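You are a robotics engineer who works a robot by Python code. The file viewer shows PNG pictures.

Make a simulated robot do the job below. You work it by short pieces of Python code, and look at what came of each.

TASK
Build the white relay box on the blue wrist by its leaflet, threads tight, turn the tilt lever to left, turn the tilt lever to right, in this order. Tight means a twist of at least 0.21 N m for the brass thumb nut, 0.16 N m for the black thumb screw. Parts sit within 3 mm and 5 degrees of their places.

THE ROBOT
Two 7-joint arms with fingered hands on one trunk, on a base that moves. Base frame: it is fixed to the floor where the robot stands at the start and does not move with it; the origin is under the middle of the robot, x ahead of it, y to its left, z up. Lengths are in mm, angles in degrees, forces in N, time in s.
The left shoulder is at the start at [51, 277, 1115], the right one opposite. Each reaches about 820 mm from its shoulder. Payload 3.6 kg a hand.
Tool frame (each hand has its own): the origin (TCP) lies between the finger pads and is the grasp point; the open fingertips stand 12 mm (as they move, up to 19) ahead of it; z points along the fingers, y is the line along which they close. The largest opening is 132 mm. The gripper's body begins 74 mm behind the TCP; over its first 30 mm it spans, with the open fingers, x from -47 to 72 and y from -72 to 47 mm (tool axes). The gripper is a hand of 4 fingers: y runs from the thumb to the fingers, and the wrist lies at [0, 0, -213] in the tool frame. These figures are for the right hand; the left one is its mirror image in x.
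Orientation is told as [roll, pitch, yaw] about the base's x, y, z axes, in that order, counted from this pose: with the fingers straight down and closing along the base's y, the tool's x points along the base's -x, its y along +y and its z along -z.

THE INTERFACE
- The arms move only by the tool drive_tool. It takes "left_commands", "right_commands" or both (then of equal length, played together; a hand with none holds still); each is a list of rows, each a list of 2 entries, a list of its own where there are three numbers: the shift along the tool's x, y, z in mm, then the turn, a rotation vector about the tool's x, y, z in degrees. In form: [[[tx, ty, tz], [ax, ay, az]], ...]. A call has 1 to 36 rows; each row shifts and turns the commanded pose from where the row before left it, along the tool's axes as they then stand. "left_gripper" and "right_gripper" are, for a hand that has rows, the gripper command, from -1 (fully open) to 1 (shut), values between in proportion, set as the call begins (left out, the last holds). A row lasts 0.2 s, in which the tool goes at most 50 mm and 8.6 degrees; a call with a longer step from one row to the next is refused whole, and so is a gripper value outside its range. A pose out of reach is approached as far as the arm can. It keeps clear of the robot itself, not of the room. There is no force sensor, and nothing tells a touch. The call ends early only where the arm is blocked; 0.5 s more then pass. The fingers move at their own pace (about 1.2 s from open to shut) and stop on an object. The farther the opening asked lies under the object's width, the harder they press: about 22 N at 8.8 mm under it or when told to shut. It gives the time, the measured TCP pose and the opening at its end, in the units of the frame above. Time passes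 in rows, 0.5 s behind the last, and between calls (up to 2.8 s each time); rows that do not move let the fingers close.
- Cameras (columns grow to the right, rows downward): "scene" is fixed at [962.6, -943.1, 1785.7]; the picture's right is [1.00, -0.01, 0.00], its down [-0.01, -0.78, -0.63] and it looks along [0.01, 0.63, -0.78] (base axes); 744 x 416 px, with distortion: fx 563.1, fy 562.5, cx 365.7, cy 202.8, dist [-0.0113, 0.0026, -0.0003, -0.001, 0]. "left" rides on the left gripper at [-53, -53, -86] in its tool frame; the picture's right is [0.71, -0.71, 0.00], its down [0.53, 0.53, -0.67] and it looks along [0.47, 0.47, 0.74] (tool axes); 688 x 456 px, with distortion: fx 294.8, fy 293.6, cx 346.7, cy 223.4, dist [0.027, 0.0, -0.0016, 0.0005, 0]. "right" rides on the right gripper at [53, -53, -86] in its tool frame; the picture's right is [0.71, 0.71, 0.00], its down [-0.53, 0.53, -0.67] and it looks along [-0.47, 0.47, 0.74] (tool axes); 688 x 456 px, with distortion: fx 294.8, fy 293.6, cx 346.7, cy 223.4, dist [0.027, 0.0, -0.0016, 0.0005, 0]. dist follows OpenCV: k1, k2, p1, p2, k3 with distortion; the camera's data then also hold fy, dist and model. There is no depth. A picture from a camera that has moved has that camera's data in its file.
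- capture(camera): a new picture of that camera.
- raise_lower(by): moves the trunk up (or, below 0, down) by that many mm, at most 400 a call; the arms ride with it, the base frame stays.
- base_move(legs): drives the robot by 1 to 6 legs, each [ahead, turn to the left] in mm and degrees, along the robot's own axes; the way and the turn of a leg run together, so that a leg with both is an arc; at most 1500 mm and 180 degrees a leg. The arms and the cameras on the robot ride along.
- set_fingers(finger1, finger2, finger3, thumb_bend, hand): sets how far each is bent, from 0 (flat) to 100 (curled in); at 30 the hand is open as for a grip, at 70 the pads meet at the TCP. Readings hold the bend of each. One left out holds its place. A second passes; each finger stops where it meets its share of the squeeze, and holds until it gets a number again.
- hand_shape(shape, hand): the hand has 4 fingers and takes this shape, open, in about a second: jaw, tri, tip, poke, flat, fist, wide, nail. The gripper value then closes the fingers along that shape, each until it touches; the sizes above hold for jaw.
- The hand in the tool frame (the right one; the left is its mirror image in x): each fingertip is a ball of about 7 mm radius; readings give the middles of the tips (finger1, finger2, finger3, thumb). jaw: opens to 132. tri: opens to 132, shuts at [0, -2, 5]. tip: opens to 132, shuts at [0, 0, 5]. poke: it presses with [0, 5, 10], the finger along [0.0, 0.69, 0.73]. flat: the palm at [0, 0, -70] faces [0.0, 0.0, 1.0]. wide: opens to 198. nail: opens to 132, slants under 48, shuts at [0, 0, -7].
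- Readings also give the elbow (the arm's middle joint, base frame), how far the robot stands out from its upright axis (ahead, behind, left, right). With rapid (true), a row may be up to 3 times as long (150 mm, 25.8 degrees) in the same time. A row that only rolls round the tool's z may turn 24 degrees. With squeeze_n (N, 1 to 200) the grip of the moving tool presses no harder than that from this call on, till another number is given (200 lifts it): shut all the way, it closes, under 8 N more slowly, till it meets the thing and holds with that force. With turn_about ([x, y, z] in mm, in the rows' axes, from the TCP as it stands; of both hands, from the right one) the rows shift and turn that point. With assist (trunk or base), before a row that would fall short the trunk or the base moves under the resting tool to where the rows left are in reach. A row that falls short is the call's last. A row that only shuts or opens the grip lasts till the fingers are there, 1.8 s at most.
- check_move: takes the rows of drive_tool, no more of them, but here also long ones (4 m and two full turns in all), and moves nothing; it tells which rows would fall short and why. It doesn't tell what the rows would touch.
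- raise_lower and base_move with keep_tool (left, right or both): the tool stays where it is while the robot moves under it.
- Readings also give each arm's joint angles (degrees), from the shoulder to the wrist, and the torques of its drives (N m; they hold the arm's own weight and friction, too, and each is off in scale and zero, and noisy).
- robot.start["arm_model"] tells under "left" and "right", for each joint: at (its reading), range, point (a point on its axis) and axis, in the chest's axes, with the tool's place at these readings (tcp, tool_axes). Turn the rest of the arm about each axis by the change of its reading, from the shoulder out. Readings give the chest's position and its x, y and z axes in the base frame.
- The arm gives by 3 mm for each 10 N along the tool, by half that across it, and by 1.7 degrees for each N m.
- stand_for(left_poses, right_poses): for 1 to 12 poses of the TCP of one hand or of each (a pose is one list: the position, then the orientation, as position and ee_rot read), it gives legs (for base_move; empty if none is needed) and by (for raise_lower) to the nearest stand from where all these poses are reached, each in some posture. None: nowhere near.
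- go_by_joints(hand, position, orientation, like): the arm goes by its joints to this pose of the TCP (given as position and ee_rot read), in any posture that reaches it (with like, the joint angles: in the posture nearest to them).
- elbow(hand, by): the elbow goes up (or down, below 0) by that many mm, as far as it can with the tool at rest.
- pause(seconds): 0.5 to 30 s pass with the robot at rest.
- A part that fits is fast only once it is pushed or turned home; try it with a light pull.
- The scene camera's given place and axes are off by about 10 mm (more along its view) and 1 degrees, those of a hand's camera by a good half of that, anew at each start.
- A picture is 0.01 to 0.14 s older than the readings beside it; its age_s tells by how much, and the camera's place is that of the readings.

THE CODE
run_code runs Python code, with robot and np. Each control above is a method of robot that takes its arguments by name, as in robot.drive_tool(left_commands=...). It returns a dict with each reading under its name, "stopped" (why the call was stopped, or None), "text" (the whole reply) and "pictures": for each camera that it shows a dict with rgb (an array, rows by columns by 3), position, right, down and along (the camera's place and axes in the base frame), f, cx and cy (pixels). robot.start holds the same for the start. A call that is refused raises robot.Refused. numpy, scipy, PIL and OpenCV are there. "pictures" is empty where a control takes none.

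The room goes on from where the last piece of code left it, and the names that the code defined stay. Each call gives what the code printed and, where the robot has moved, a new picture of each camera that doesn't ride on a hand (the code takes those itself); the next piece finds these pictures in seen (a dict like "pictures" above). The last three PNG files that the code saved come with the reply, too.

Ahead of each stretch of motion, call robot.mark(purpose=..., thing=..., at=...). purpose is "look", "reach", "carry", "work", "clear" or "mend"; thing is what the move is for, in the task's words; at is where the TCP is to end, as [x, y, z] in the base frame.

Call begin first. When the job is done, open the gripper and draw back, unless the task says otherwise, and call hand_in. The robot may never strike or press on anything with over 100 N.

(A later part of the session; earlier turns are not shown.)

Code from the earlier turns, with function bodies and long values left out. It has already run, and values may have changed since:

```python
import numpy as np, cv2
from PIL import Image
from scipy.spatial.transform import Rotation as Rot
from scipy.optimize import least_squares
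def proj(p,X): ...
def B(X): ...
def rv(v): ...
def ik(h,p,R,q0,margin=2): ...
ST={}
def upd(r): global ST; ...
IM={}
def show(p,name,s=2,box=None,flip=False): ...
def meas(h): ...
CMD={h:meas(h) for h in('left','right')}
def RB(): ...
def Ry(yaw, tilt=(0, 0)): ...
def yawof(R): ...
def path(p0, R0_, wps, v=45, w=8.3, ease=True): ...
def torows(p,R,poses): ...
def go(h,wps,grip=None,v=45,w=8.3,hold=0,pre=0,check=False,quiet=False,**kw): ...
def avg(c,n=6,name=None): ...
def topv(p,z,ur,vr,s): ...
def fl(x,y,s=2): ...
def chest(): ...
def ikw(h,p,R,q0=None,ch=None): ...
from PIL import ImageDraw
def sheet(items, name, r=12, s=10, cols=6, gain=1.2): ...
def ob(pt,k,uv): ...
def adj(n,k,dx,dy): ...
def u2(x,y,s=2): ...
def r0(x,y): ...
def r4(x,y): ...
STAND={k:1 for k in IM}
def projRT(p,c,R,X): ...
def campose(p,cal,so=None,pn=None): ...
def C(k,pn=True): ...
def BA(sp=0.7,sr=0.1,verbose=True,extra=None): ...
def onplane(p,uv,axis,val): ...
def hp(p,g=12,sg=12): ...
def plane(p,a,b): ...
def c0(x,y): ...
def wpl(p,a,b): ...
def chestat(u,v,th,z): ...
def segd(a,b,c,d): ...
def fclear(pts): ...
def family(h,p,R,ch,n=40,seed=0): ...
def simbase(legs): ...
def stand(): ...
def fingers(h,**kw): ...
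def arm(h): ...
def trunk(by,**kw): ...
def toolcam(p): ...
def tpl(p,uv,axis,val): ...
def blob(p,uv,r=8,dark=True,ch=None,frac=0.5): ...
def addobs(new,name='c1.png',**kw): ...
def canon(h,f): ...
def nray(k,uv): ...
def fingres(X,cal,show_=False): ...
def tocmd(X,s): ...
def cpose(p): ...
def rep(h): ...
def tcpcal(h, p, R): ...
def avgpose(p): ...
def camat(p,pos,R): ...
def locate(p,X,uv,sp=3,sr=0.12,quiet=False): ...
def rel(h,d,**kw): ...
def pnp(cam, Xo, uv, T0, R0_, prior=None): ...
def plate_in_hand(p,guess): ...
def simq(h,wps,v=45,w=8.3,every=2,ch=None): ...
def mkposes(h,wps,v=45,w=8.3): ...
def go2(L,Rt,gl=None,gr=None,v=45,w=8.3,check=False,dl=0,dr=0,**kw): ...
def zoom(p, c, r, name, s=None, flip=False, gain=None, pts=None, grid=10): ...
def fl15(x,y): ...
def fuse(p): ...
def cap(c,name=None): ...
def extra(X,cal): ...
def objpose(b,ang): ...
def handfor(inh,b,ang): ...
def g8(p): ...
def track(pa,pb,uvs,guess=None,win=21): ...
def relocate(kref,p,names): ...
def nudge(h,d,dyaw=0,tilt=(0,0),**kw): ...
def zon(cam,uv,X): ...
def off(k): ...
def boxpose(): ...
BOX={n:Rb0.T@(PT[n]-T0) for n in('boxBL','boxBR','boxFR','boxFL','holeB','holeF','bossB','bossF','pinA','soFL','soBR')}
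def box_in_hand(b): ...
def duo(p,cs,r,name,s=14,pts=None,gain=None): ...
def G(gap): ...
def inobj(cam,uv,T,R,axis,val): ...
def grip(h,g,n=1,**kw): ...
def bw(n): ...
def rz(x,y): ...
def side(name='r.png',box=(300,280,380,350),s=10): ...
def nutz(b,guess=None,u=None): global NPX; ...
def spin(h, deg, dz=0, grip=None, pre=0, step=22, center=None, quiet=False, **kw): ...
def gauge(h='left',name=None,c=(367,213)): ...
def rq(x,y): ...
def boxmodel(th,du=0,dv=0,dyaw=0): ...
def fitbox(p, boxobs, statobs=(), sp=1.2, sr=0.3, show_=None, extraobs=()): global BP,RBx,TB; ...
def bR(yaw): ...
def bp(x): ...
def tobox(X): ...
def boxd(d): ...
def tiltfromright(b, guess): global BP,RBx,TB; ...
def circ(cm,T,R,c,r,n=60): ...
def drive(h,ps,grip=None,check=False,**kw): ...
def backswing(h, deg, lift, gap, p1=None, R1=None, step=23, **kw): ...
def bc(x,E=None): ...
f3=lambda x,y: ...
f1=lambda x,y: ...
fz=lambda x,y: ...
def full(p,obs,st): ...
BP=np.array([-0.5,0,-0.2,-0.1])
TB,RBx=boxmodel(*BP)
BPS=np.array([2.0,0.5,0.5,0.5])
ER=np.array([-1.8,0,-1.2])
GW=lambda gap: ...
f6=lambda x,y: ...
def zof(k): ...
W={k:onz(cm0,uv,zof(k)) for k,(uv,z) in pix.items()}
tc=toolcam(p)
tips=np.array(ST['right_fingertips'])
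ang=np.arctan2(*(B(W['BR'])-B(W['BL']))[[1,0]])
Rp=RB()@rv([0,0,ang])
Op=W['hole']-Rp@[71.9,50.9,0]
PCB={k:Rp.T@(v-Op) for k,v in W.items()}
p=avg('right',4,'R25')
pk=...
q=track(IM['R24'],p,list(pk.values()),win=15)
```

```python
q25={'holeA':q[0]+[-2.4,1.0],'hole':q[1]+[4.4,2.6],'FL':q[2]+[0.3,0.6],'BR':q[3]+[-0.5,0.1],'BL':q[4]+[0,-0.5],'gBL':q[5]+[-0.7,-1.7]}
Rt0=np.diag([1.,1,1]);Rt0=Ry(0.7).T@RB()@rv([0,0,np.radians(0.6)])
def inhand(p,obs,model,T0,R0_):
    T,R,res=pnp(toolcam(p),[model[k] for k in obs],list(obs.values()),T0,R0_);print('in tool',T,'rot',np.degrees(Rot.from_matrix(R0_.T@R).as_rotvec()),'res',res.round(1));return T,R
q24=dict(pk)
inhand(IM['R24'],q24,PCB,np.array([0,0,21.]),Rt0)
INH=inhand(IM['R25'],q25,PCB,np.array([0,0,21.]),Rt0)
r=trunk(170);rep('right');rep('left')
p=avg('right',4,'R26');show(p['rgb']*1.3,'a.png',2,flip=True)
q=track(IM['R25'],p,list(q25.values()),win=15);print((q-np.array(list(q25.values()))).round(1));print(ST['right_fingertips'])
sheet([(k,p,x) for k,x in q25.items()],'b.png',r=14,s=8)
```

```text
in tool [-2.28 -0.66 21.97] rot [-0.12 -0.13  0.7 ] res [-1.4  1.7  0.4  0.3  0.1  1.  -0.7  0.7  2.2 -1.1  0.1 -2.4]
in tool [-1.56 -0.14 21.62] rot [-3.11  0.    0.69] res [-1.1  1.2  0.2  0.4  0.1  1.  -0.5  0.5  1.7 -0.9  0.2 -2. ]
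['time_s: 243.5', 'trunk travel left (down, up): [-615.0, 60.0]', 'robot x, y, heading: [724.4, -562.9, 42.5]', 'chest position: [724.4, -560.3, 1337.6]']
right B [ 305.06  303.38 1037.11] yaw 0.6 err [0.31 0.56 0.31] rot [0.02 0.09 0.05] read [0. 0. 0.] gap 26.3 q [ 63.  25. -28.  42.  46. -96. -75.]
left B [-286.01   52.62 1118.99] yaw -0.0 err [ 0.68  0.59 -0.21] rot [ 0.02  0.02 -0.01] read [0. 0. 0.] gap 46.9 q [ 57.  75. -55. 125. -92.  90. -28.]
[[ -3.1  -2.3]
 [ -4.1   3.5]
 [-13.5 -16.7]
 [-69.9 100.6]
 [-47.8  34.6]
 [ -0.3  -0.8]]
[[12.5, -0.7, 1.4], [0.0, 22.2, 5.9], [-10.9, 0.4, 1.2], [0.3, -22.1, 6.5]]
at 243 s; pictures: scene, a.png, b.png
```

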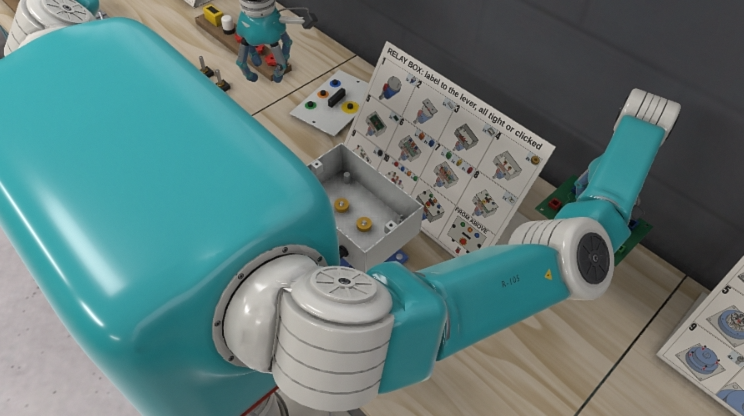

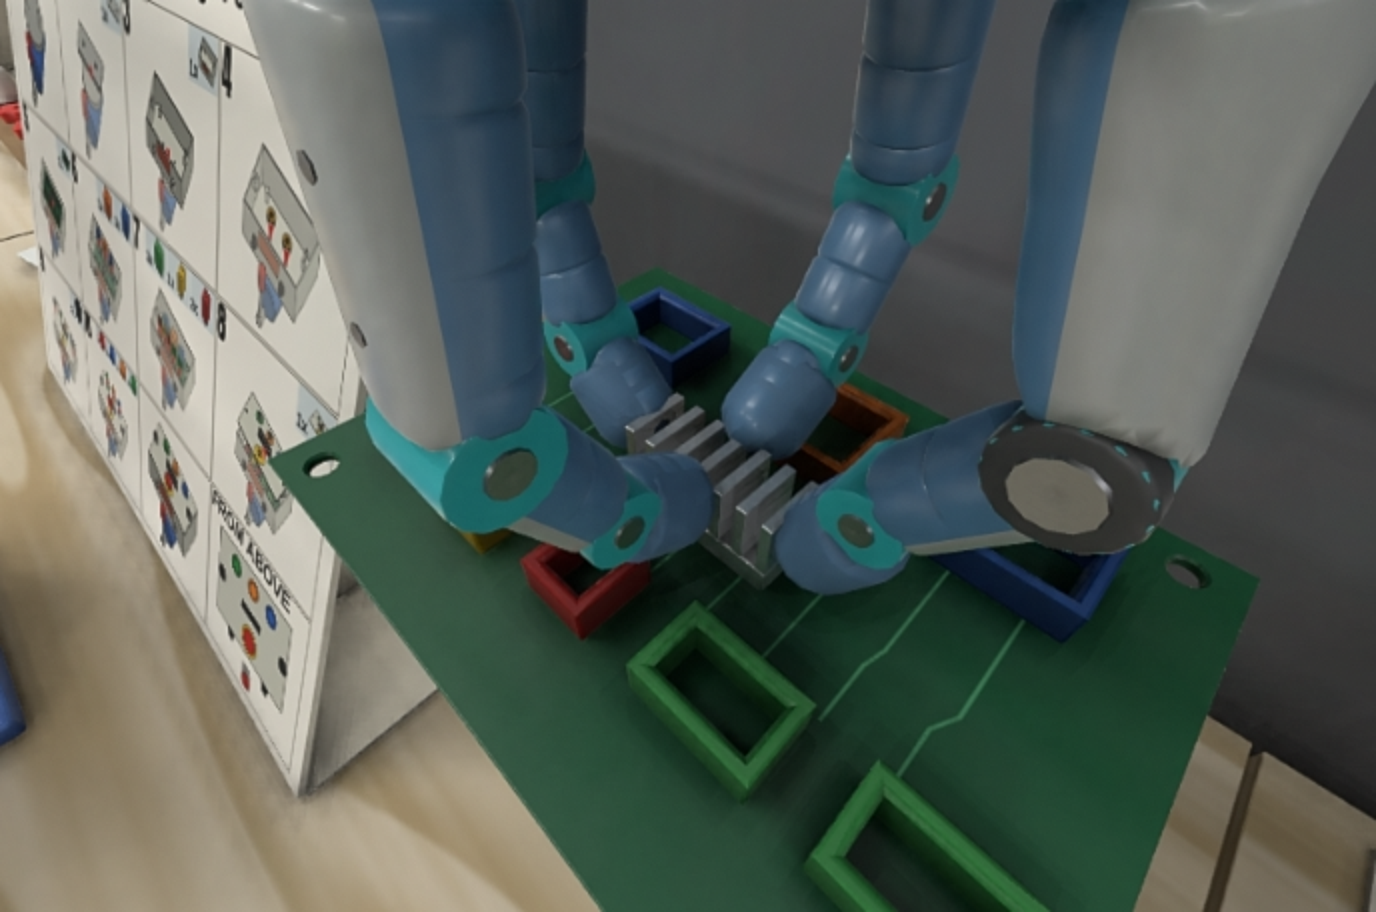

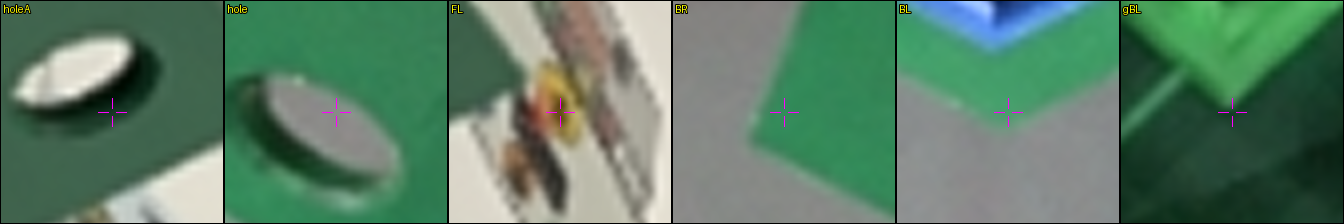

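```python
tgt=bp([0,-2,40])-ER
Rw=[((303,270,1050),0.7,25),((290,190,1072),0.7,40),((220,90,1085),0.9,45),((110,28,1088),1.2,45),((35,14,1086),bR(0),35),(tgt,bR(0),20)]
simq('right',Rw,every=2)
r=go('right',Rw)
p=avg('right',4,'R27');STAND['R27']=3;show(p['rgb']*1.2,'a.png',2,flip=True);print(ST['right_fingertips'])
```

```text
1 [ 304.  286. 1043.] [  59.   27.  -28.   52.   46. -100.  -71.] 0.0 [ 378.    8. 1228.] 217
3 [ 299.  243. 1057.] [  51.   31.  -25.   71.   48. -108.  -63.] 0.0 [ 408.  -16. 1202.] 238
5 [ 290.  190. 1072.] [  46.   36.  -26.   89.   54. -113.  -53.] 0.0 [ 438.  -39. 1188.] 270
7 [ 243.  123. 1081.] [  45.   40.  -35.  107.   63. -113.  -34.] 0.0 [ 455.  -47. 1193.] 303
9 [ 183.   69. 1086.] [  49.   37.  -43.  117.   67. -113.  -17.] 0.0 [ 435.  -32. 1197.] 341
11 [ 110.   28. 1088.] [  55.   27.  -52.  118.   68. -113.   -3.] 0.2 [ 379.   -7. 1199.] 353
13 [  60.   19. 1087.] [  58.   19.  -55.  113.   66. -113.    1.] 0.0 [ 330.    4. 1200.] 341
15 [  17.   13. 1082.] [  61.   12.  -58.  107.   64. -112.    2.] 0.0 [ 289.    6. 1202.] 332
right joints allow a turn about the tool's z of: [170.0, -180.0]
right B [  -0.77   12.27 1081.73] yaw 1.7 err [-0.12  0.62  3.64] rot [-0.14  0.59 -0.02] read [-0.1  0.1  4.1] gap 26.7 q [ 73.  16. -68. 104.  75. -98.   8.]
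[[12.5, -0.7, 1.4], [0.0, 22.2, 5.9], [-11.1, 0.2, -0.4], [0.3, -22.1, 6.5]]
at 247 s; pictures: scene, a.png
```

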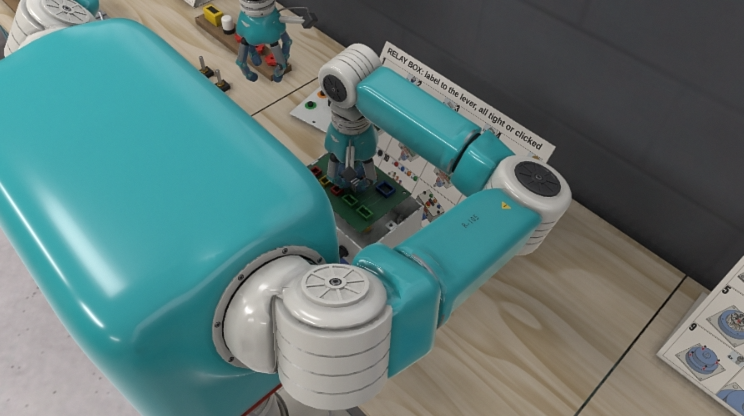

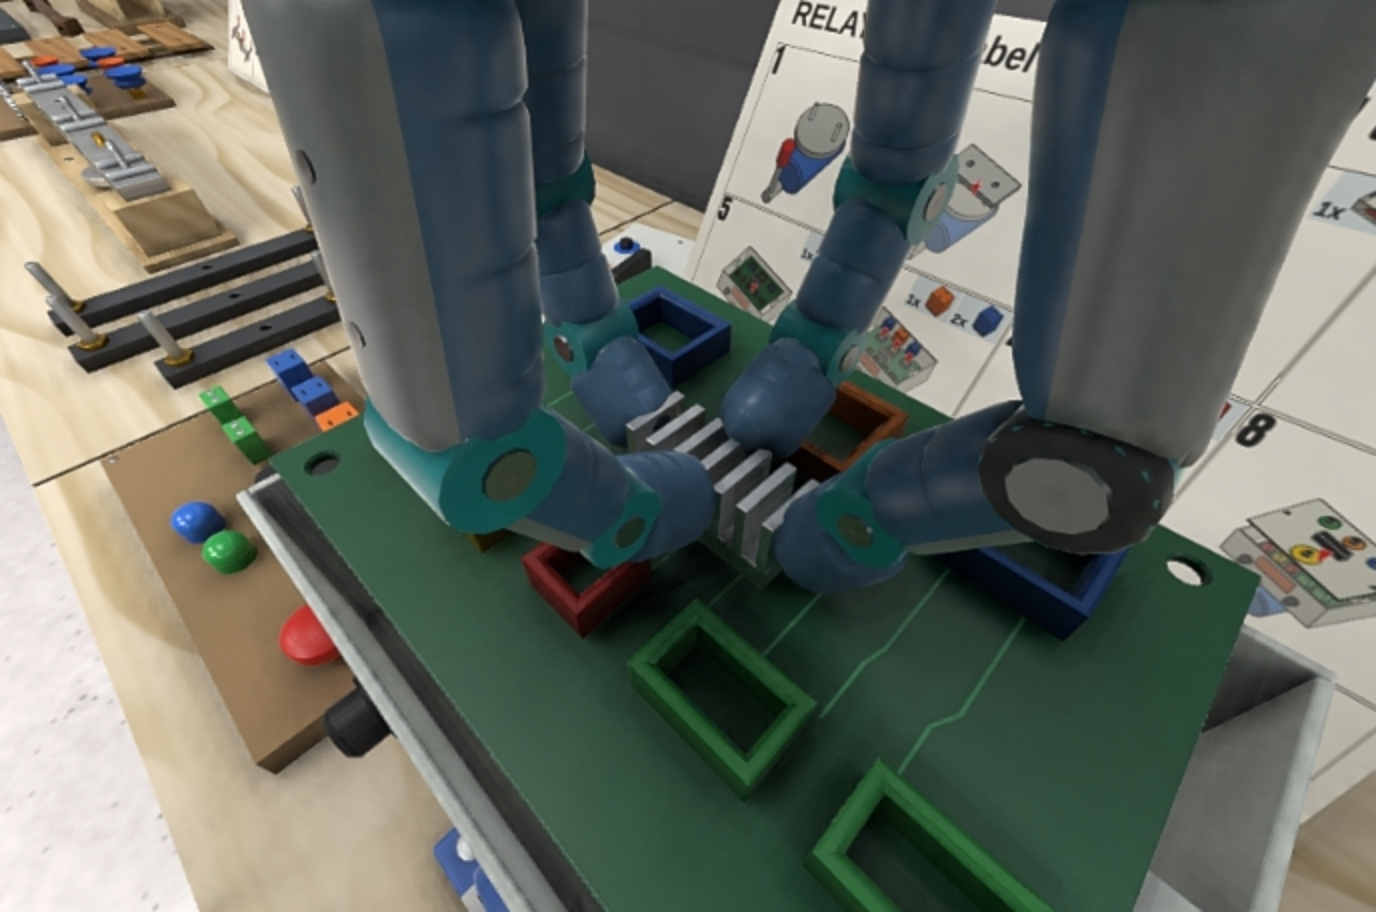

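```python
def seg(a,b,n=12): return np.linspace(np.array(a,float),np.array(b,float),n)
def edgefind(p,cam,Xa,Xb,n=10,w=4,ch=(1,1,1),sign=0,rng=(0.05,0.95)):
    # points on the strongest edge near the projected segment Xa-Xb; returns 3d points, pixels, normals
    X=Xa+np.linspace(*rng,n)[:,None]*(np.array(Xb)-Xa);u_=proj(cam,X);t=proj(cam,X+(np.array(Xb)-Xa)*1e-3)-u_;t/=np.linalg.norm(t,axis=1)[:,None];nn=np.c_[-t[:,1],t[:,0]]
    g=(np.asarray(p['rgb'],np.float32)@np.array(ch,np.float32));s=np.arange(-w,w+.01,.2);out=[]
    for x,u0,tt,n0 in zip(X,u_,t,nn):
        if not(3<u0[0]<g.shape[1]-3 and 3<u0[1]<g.shape[0]-3):continue
        P=u0+s[:,None,None]*n0+np.arange(-2,3)[None,:,None]*tt
        v=cv2.remap(g,P[...,0].astype(np.float32),P[...,1].astype(np.float32),cv2.INTER_CUBIC).mean(1);d=np.convolve(np.gradient(v),np.ones(3)/3,'same')
        d=np.abs(d) if sign==0 else d*sign;i=d.argmax()
        if 0<i<len(s)-1: out.append((x,u0+s[i]*n0,n0,s[i]))
    return out
p=IM['R27']
q27={'holeA':fl(322,464),'hole':fl(1189,571),'FL':fl(269,458),'BR':fl(1260,575),'BL':fl(658,266),'boxBL':fl(237,494),'boxFR':fl(1338,677),'boss':fl(1150,877)}
sheet([(k,p,x) for k,x in q27.items()],'b.png',r=14,s=10,cols=4)
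cm=camat(p,*avgpose(p));print(proj(cm,[bw('boxBL'),bw('boxFR'),bw([87.8,8,0])]),q27['boxBL'],q27['boxFR'],q27['boss'])
```

```text
[[567.85 208.5 ]
 [ 21.44 118.76]
 [122.09  27.66]] (568.75, 208.25) (18.25, 116.75) (112.25, 16.75)
at 247 s; pictures: b.png
```

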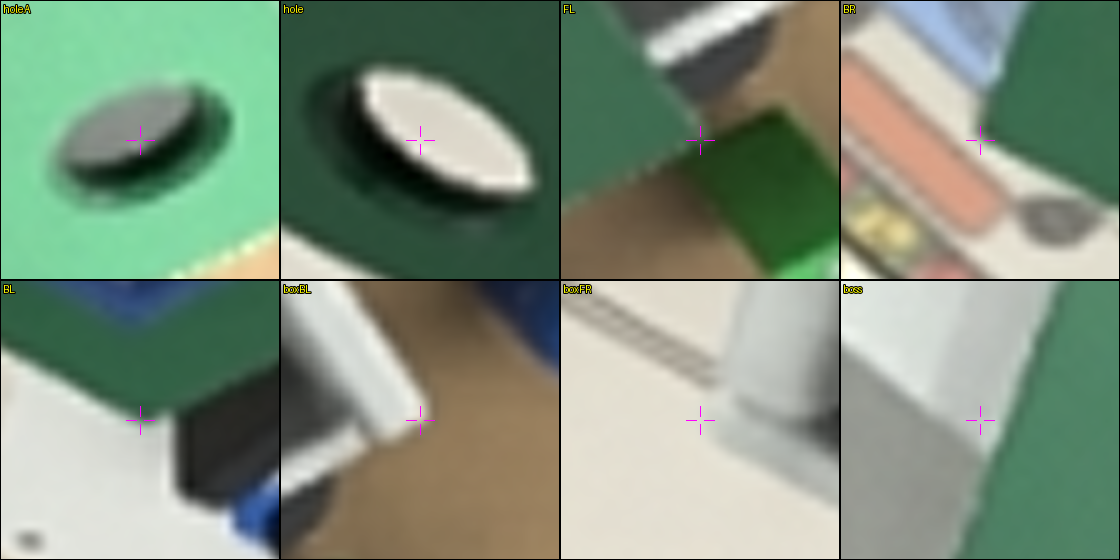

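```python
d27={'holeA':(0,.7),'hole':(0,.8),'FL':(.7,-.3),'BR':(-.6,-.3),'BL':(.5,.3),'boxBL':(1.3,-.5),'boxFR':(.9,1.5)}
o27={k:np.array(q27[k])+d27[k] for k in d27}
p=IM['R27'];tc=toolcam(p)
# refine the board's outline from the three pictures in hand (holes fixed to the pins' spacing)
def pcbfit(obsl):
    def f(x):
        a,b,th=x[:3];out=[]
        for i,(pp,ob) in enumerate(obsl):
            y=x[3+6*i:9+6*i];T=np.array([0,0,21.])+y[:3];R=rv(np.radians(y[3:]))@Rt0;c,s=np.cos(th),np.sin(th)
            h=np.array([71.9*c-50.9*s,71.9*s+50.9*c,0]);M={'hole':h,'holeA':-h,'FL':[-a,-b,0],'BR':[a,b,0],'BL':[-a,b,0]}
            ks=[k for k in M if k in ob];out.append((proj(toolcam(pp),np.array([M[k] for k in ks])@R.T+T)-np.array([ob[k] for k in ks])).ravel())
        return np.concatenate(out)
    s=least_squares(f,np.r_[81.5,58.8,0,np.zeros(6*len(obsl))]);print(s.x[:3],s.x[3:].reshape(-1,6),s.fun.round(1));return s.x
x=pcbfit([(IM['R24'],q24),(IM['R25'],q25),(p,o27)])
def boxedges(p,pts,edges,sp=2,sr=0.2,it=2,w=4,name=None):
    global TB,RBx,BP
    p0,R0_=avgpose(p);x=np.r_[np.zeros(6),BP];BPp=BP.copy()
    Xb=np.array([BOX[n] if isinstance(n,str) else n for n,_ in pts]).reshape(-1,3);ub=np.array([q for _,q in pts],float).reshape(-1,2);E=[]
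    for k in range(it+1):
        def f(x):
            c,R=tcpcal(p['cam'],p0+x[:3],rv(np.radians(x[3:6]))@R0_);T,Rb=boxmodel(*x[6:]);o=[(projRT(p,c,R,T+Xb@Rb.T)-ub).ravel()/0.5] if len(Xb) else []
            if E:o.append(((projRT(p,c,R,T+np.array([e[0] for e in E])@Rb.T)-np.array([e[1] for e in E]))*np.array([e[2] for e in E])).sum(1)/0.8)
            r_=np.concatenate(o) if o else np.zeros(0);r_=np.sign(r_)*np.sqrt(8*(np.sqrt(1+r_**2/4)-1))
            return np.r_[r_,x[:3]/sp,x[3:6]/sr,(x[6:]-BPp)/BPS]
        s=least_squares(f,x);x=s.x;pos,R=p0+x[:3],rv(np.radians(x[3:6]))@R0_;T,Rb=boxmodel(*x[6:]);cm=camat(p,pos,R)
        if k<it:
            E=[]
            for a,b,kw in edges:
                E+=[(Rb.T@(e[0]-T),e[1],e[2]) for e in edgefind(p,cm,T+Rb@np.array(a,float),T+Rb@np.array(b,float),w=w if k==0 else 2,**kw)]
    BP=x[6:].copy();TB,RBx=boxmodel(*BP);print('BP',BP,'hand shift',RB().T@x[:3],x[3:6],'res',(s.fun[:-10]*.5).round(1))
    if name:
        im=Image.fromarray((np.asarray(p['rgb'])*1.3).clip(0,255).astype(np.uint8)).resize((1376,912),Image.BICUBIC);d=ImageDraw.Draw(im)
        for e in E:x_,y_=(e[1]+.5)*2;d.ellipse([x_-2,y_-2,x_+2,y_+2],fill=(255,0,255))
        im.save(name)
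    return pos,R
BPS=np.array([0.5,0.4,0.4,0.4])
pos,R=boxedges(p,[('boxBL',o27['boxBL']),('boxFR',o27['boxFR'])],[([-104.8,-69.3,0],[104.8,-69.3,0],dict(n=14,rng=(0.03,0.7),ch=(0,0,1))),([104.8,69.3,0],[104.8,-69.3,0],dict(n=5,rng=(0.05,0.4),ch=(1,0,0)))],name='a.png')
cm=camat(p,pos,R);print('hand in box',tobox(pos),'boss corner',inobj(cm,np.array(q27['boss'])+[-4.8,-.2],TB,RBx,2,0))
```

```text
[80.84 59.23  0.01] [[-1.87 -1.    0.93 -0.21 -0.33 -0.3 ]
 [-0.97 -0.15  0.54 -0.12  2.57 -0.09]
 [-1.72 -0.06  0.51  0.25  0.7  -0.15]] [ 0.  -0.1 -0.3  0.3  0.2 -0.2 -0.1  0.   0.3 -0.   0.1  0.1  0.1 -0.   0.  -0.  -0.  -0.  -0.2  0.  -0.1  0.2  0.2 -0.1 -0.1  0.1  0.1 -0.1 -0.1  0. ]
BP [-0.56  0.03 -0.23  0.01] hand shift [-0.65  0.72 -0.85] [ 0.06 -0.02 -0.03] res [ 0.4 -0.2 -0.5 -0.1 -0.1 -0.  -0.1  0.  -0.1 -0.1 -0.1 -0.1  0.  -0.1  0.1  0.1  0.3  0.2  0.2]
hand in box [ 1.29 -0.66 43.98] boss corner [91.21  8.15  0.  ]
at 247 s; pictures: a.png
```

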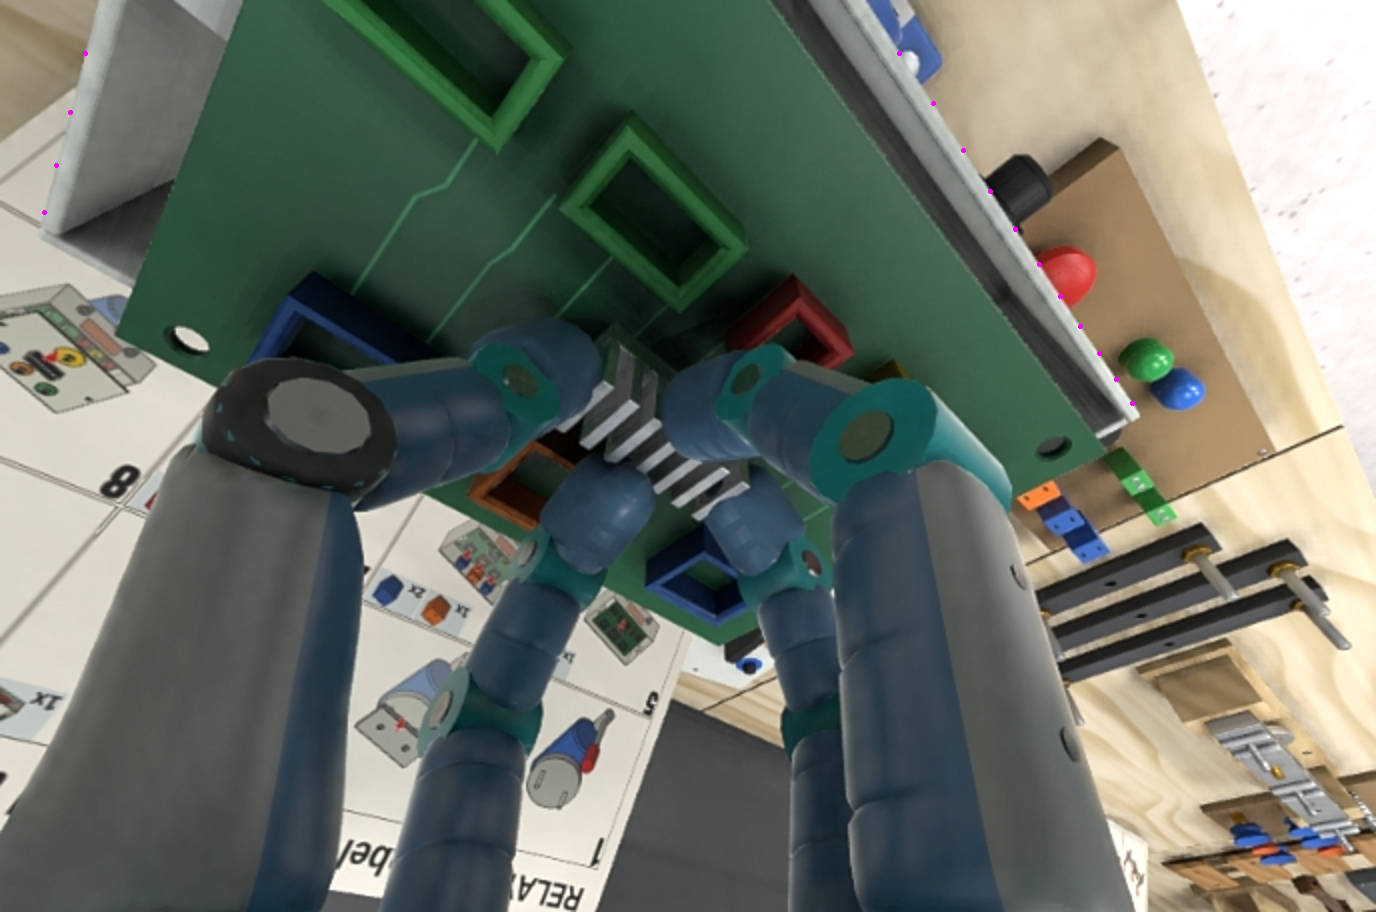

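```python
a_,b_,th=x[:3];y=x[-6:];Tp=np.array([0,0,21.])+y[:3];Rp_=rv(np.radians(y[3:]))@Rt0@rv([0,0,th])   # frame with holes at +-(71.9,50.9)
for k in('hole','holeA'):print(k,tobox(pos+R@(Tp+Rp_@PCB[k])))
def aim(h,pos,R,T,Ro,xyz,Rbox=None):
    # commanded pose that brings the held thing (T,Ro in the tool) to xyz in the box, square to it
    Rn=(RBx if Rbox is None else Rbox)@Ro.T;pn=bw(xyz)-Rn@T;pc,Rc_=CMD[h];dR=Rn@R.T
    print('move',RB().T@(pn-pos),'turn',np.degrees(RB().T@Rot.from_matrix(dR).as_rotvec()))
    return B(pc+pn-pos),dR@Rc_
t1=aim('right',pos,R,Tp,Rp_,[0,0,8]);t2=aim('right',pos,R,Tp,Rp_,[0,0,-35])
r=go('right',[(*t1,15),(*t2,15)])
p=avg('right',4,'R28');show(p['rgb']*1.4,'a.png',2,flip=True);print(ST['right_fingertips'])
sheet([(k,p,o27[k]) for k in('holeA','hole','FL','BR','BL')],'b.png',r=14,s=10,cols=5)
```

```text
hole [72.52 52.58 21.23]
holeA [-70.33 -50.51  23.71]
move [ -1.09  -1.36 -14.51] turn [ 0.78 -0.42 -0.52]
move [ -0.67  -1.34 -57.51] turn [ 0.78 -0.42 -0.52]
right joints allow a turn about the tool's z of: [180.0, -180.0]
right B [  -1.63   10.56 1023.95] yaw 1.1 err [-0.31  0.26  3.36] rot [-0.4   0.46 -0.1 ] read [-0.3  0.   3. ] gap 26.7 q [ 68.  14. -74. 101.  68. -93.   7.]
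[[12.5, -0.7, 1.4], [0.0, 22.2, 5.9], [-11.1, 0.2, -0.4], [0.3, -22.1, 6.5]]
at 249 s; pictures: scene, a.png, b.png
```

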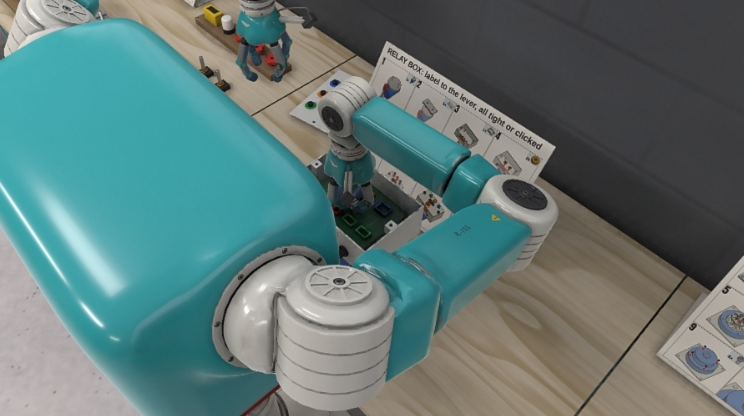

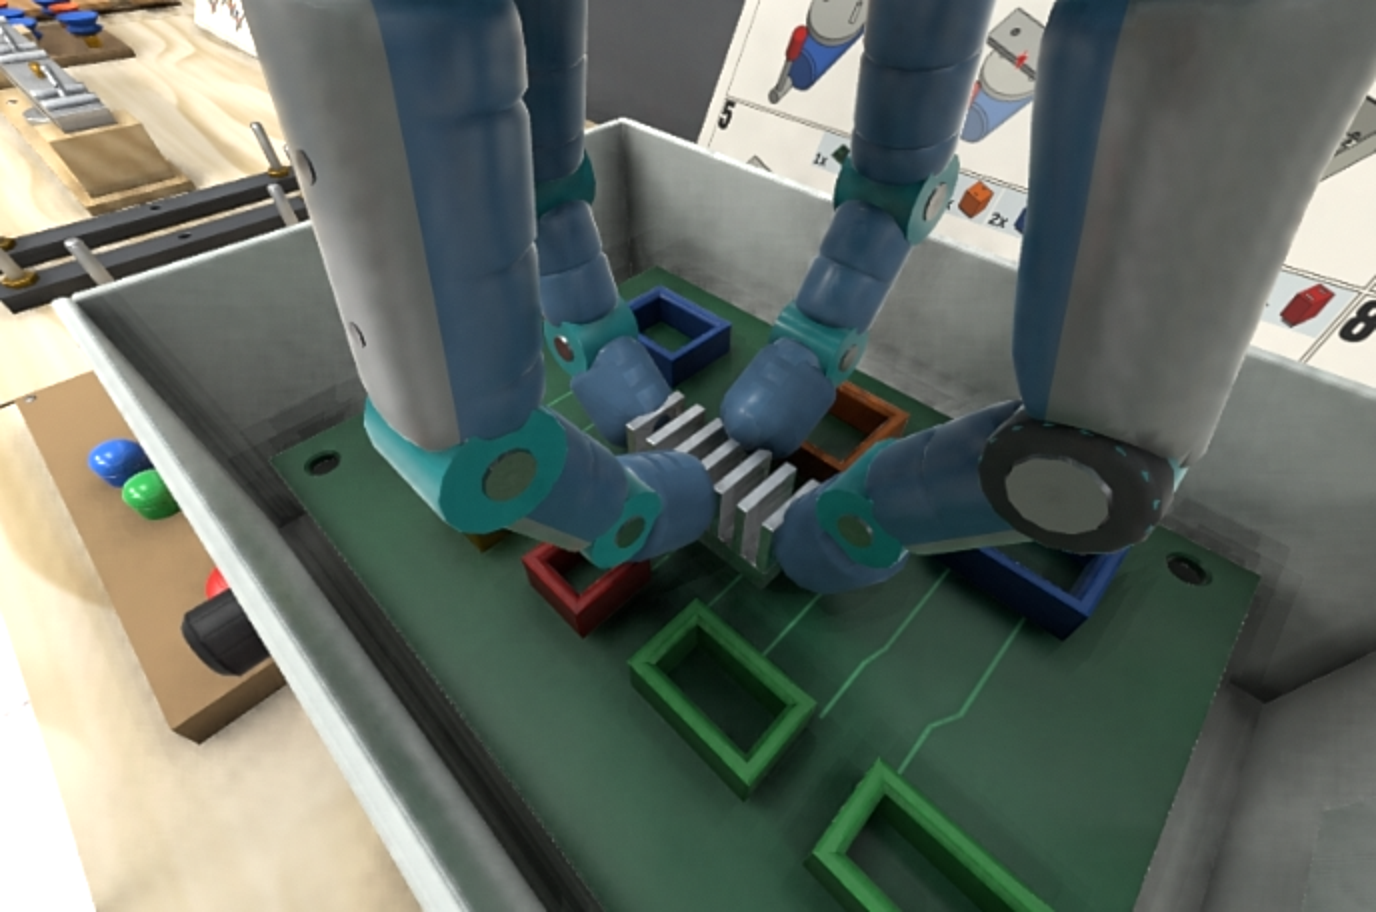

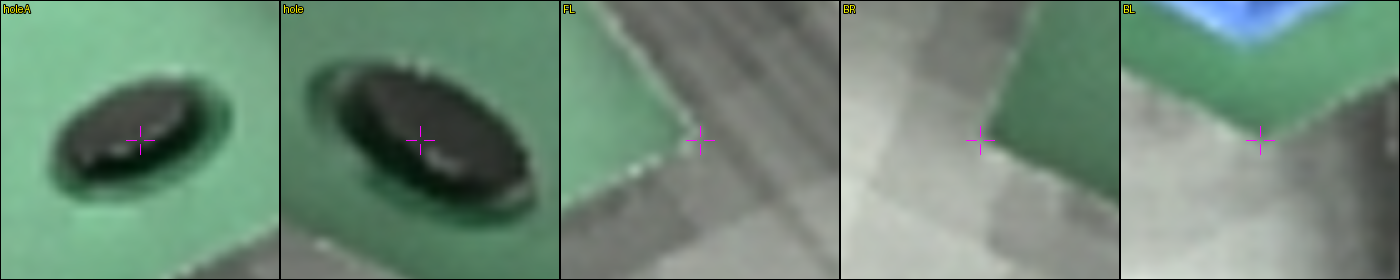

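```python
p=IM['R28'];cm=camat(p,*avgpose(p))
c28={'boxBL':np.array(fl(53,300)),'boxBR':np.array(fl(622,118))}
sheet([(k,p,v) for k,v in c28.items()]+[('floor',p,fl(1265,702))],'b.png',r=14,s=10,cols=3)
pos,R=boxedges(p,[('boxBL',c28['boxBL']),('boxBR',c28['boxBR'])],[([-104.8,-69.3,0],[104.8,-69.3,0],dict(n=14,rng=(0.03,0.65),ch=(0,0,1))),([-104.8,-69.3,0],[-104.8,69.3,0],dict(n=6,rng=(0.03,0.3),ch=(0,0,1)))],name='a.png')
print('hand in box',tobox(pos))
for k in('hole','holeA'):print(k,tobox(pos+R@(Tp+Rp_@PCB[k])))
cm=camat(p,pos,R);print('floor corner',inobj(cm,fl(1265,702),TB,RBx,2,-72.6))
```

```text
BP [-0.32  0.08 -0.3  -0.19] hand shift [-1.54  1.71  0.06] [ 0.13 -0.15  0.05] res [ 1.4 -0.6  0.2  0.4 -0.5 -0.2  0.1 -0.4 -0.4 -0.4 -0.3 -0.1 -0.1 -0.1  0.   0.3  0.3 -0.   0.1  0.1  0.1  0.1  0.1]
hand in box [ -1.67  -1.26 -12.88]
hole [ 70.18  51.83 -33.97]
holeA [-73.25 -50.49 -34.77]
floor corner [102.07  69.04 -72.6 ]
at 249 s; pictures: b.png, a.png
```

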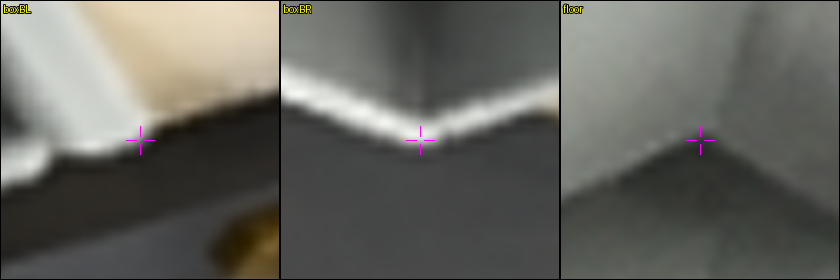

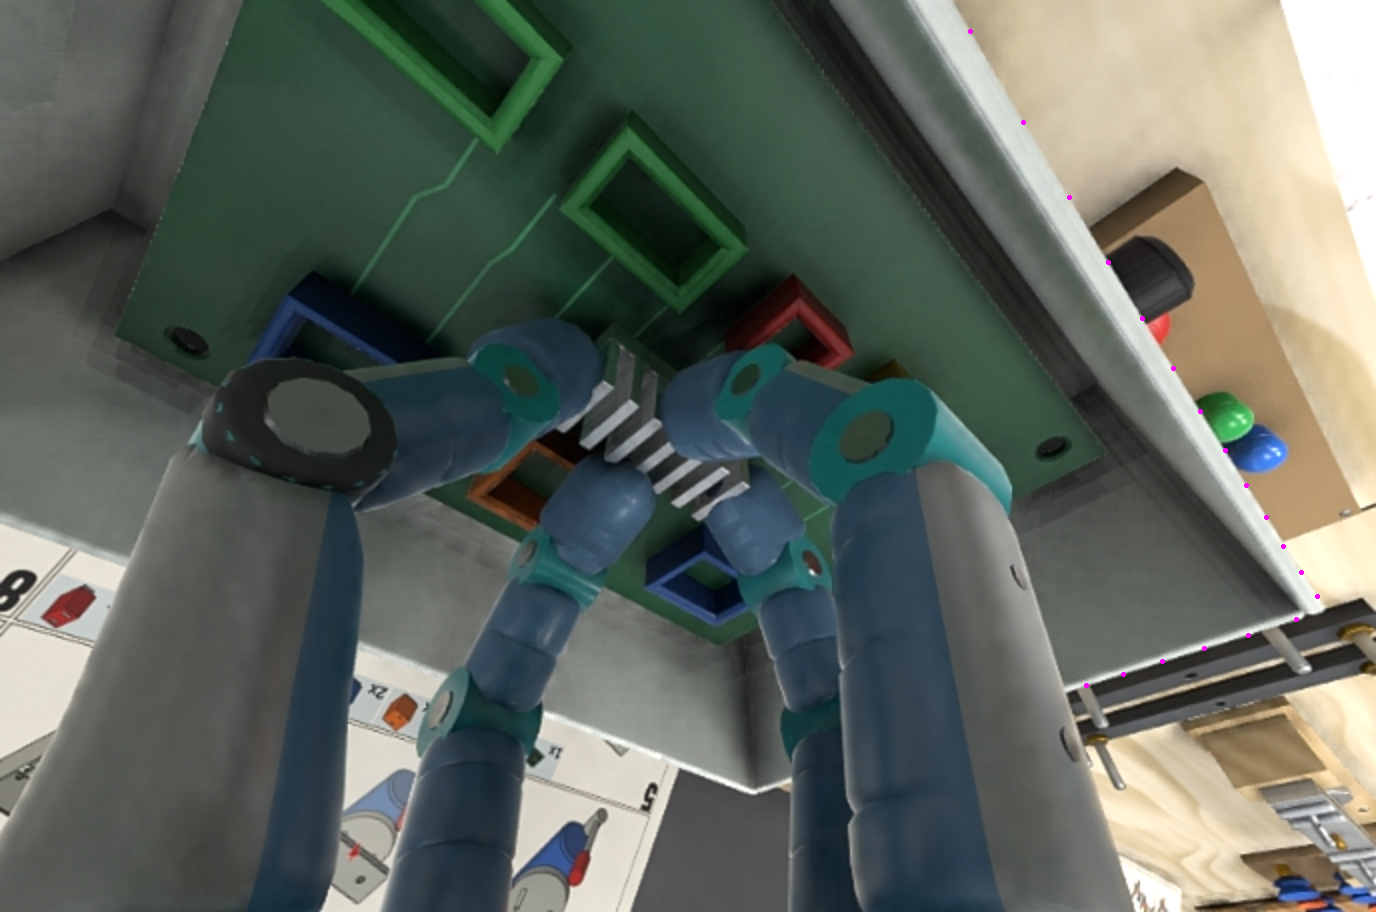

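```python
def overlay(p,cam,segs,name,gain=1.3,box=None,s=2):
    im=Image.fromarray((np.asarray(p['rgb'])*gain).clip(0,255).astype(np.uint8));box=box or (0,0,688,456)
    im=im.crop(box).resize(((box[2]-box[0])*s,(box[3]-box[1])*s),Image.BICUBIC);d=ImageDraw.Draw(im)
    for X in segs:
        for q in proj(cam,X):
            x_,y_=(q+.5-box[:2])*s
            if -5<x_<5000 and -5<y_<5000:d.ellipse([x_-1,y_-1,x_+1,y_+1],fill=(255,0,255))
    im.save(name)
WT=2.4;ix,iy=104.8-WT,69.3-WT
pos,R=boxedges(p,[('boxBL',c28['boxBL']+[0.8,0]),('boxBR',c28['boxBR']+[0,1.0]),([ix,iy,-72.6],np.array(fl(1265,702))+[0.3,-0.5])],
 [([-104.8,-69.3,0],[104.8,-69.3,0],dict(n=14,rng=(0.03,0.65),ch=(0,0,1))),([-104.8,-69.3,0],[-104.8,69.3,0],dict(n=6,rng=(0.03,0.3),ch=(0,0,1))),
  ([-ix,iy,0],[ix,iy,0],dict(n=5,rng=(0.05,0.45),ch=(1,1,1))),([-ix,iy,0],[ix,iy,0],dict(n=3,rng=(0.84,0.92),ch=(1,1,1)))],w=2.5)
print('hand in box',tobox(pos))
for k in('hole','holeA'):print(k,tobox(pos+R@(Tp+Rp_@PCB[k])))
cm=camat(p,pos,R)
S=[]
for sx,sy in[(ix,iy),(104.8,69.3)]:
    c=[[-sx,-sy,0],[sx,-sy,0],[sx,sy,0],[-sx,sy,0]]
    for i in (0,2,3):S.append(TB+seg(c[i],c[(i+1)%4],40)[(0 if i!=0 else 0):(28 if i==0 else 40)]@RBx.T)
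for c in[(ix,iy),(-ix,iy),(-ix,-iy)]:S.append(TB+seg([*c,0],[*c,-72.6],20)@RBx.T)
S.append(TB+seg([ix,iy,-72.6],[ix,0,-72.6],20)@RBx.T);S.append(TB+seg([-ix,-iy,-72.6],[50,-iy,-72.6],20)@RBx.T)
overlay(p,cm,S,'a.png',gain=1.8)
```

```text
BP [-0.32  0.14 -0.35  0.05] hand shift [-1.36  1.13 -0.26] [ 0.07 -0.03 -0.06] res [ 1.2 -0.8  1.   0.3 -0.3 -0.1 -0.3 -0.  -0.  -0.6 -0.7 -0.7 -0.7 -0.6 -0.6  0.9  1.   0.1 -0.1  0.   0.1  0.  -0.1 -0.1 -0.3  1.  -0.4  1.  -0.6 -1.   1. ]
hand in box [ -1.57  -1.79 -13.2 ]
hole [ 70.61  50.8  -34.46]
holeA [-73.47 -50.61 -34.93]
at 249 s; pictures: a.png
```

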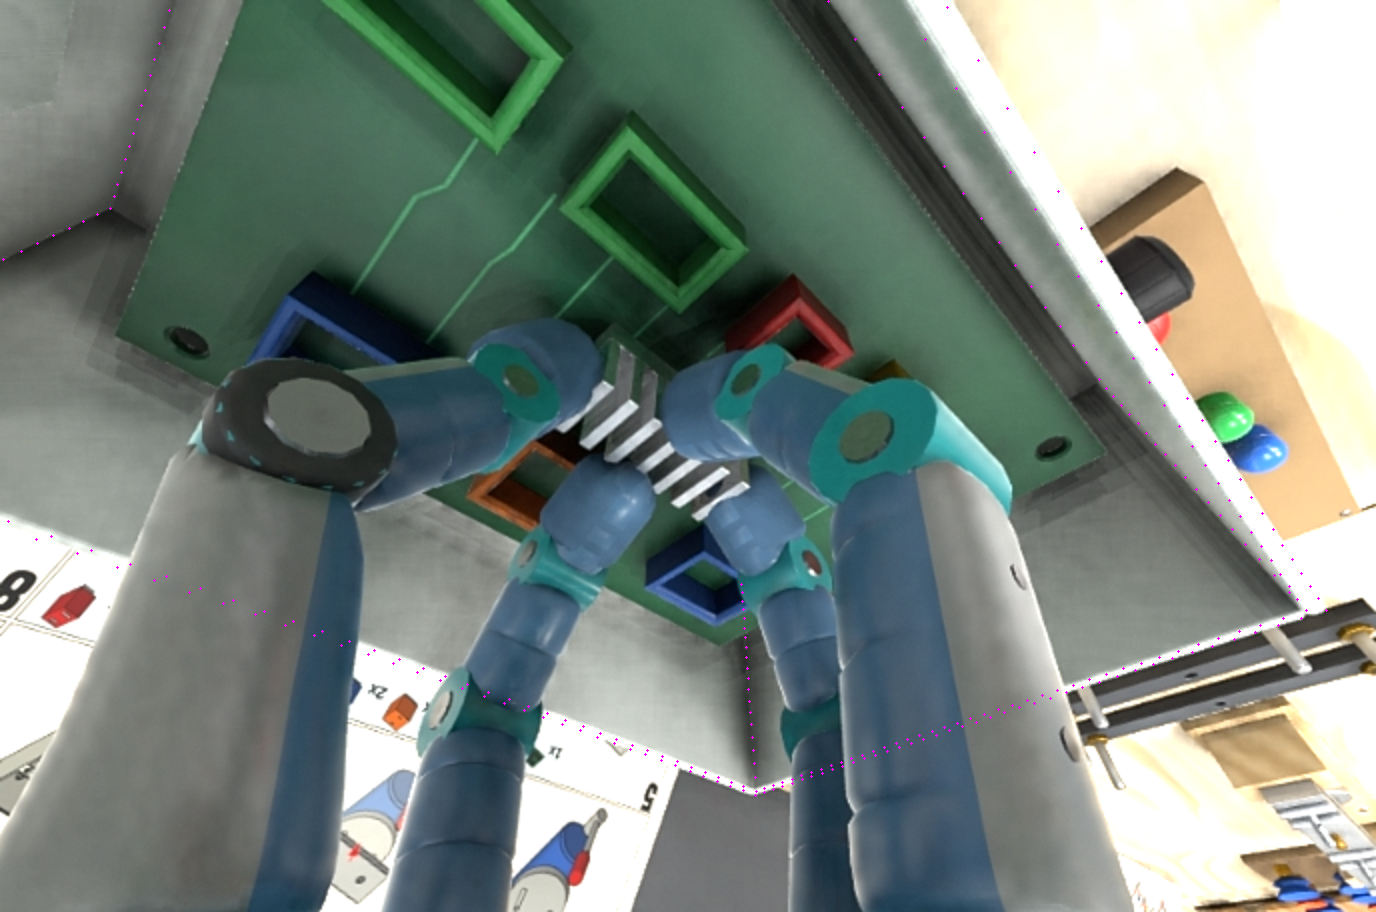

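```python
c0=B(CMD['right'][0])
r=go('right',[(c0+boxd([1.5,0,-3]),None,4),(c0+boxd([1.5,0,-9.5]),None,4)])
p=avg('right',4,'R29');show(p['rgb']*1.6,'a.png',2,flip=True)
sheet([(k,p,o27[k]) for k in('holeA','hole','FL','BR','BL')],'b.png',r=14,s=10,cols=5)
```

```text
right joints allow a turn about the tool's z of: [180.0, -180.0]
right B [   0.07   10.18 1014.54] yaw 1.1 err [-0.16 -0.18  3.44] rot [-0.44  0.38 -0.13] read [0.3 0.5 3.1] gap 26.7 q [ 68.  14. -75. 101.  67. -93.   6.]
at 250 s; pictures: scene, a.png, b.png
```

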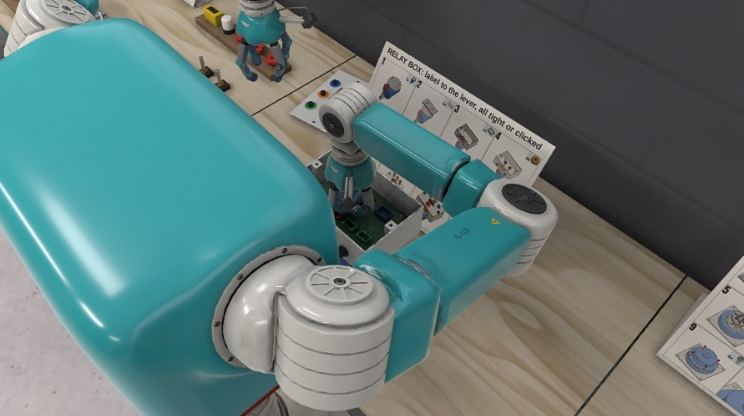

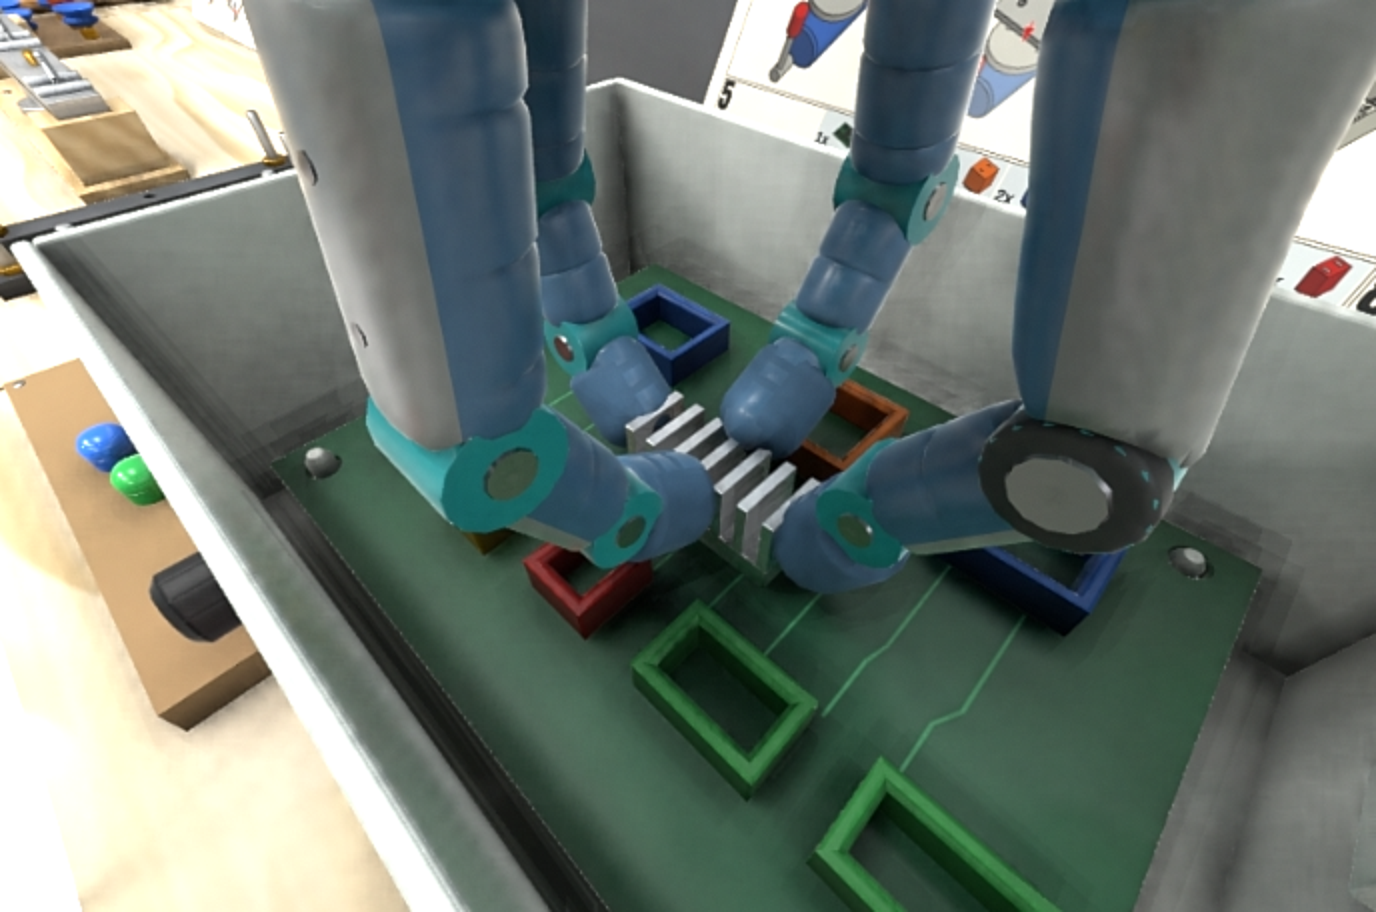

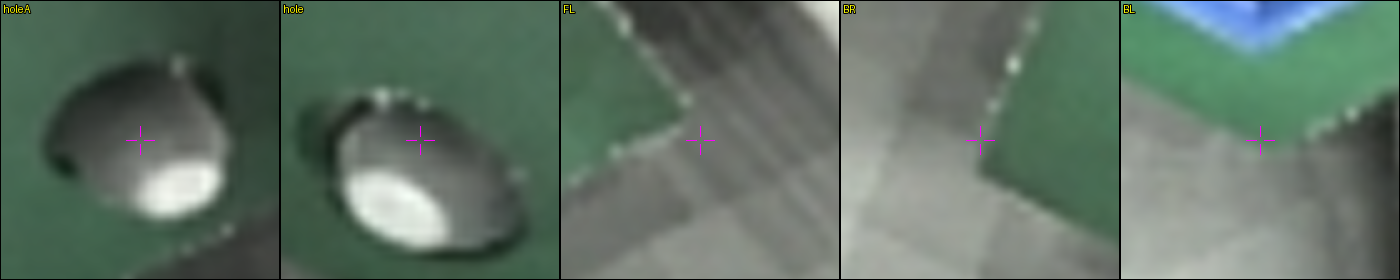

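```python
robot.mark(purpose='work',thing='green circuit board',at=[float(x) for x in CMD['right'][0]+[0,0,-7]])
print(ST['right_joint torques'])
r=rel('right',boxd([0,0,-7]),v=3.5);print(ST['right_joint torques'],ST['right_fingertips'])
p=avg('right',4,'R30');show(p['rgb']*1.6,'a.png',2,flip=True)
sheet([(k,p,o27[k]) for k in('holeA','hole','FL','BR','BL')],'b.png',r=20,s=7,cols=5)
```

```text
[11.59, 2.14, 5.68, 1.98, 0.01, -0.19, 0.15]
right joints allow a turn about the tool's z of: [180.0, -180.0]
right B [   0.13   10.91 1012.02] yaw 1.1 err [-0.14  0.56  7.92] rot [-0.23  0.56 -0.12] read [-0.6  0.6  8. ] gap 27.1 q [ 67.  14. -75. 101.  67. -92.   6.]
[9.14, 1.6, 2.92, 0.92, -0.19, -0.02, 0.11] [[12.5, -0.7, 1.4], [0.0, 22.2, 5.9], [-11.1, 0.2, -0.4], [0.3, -22.1, 6.5]]
at 251 s; pictures: scene, a.png, b.png
```

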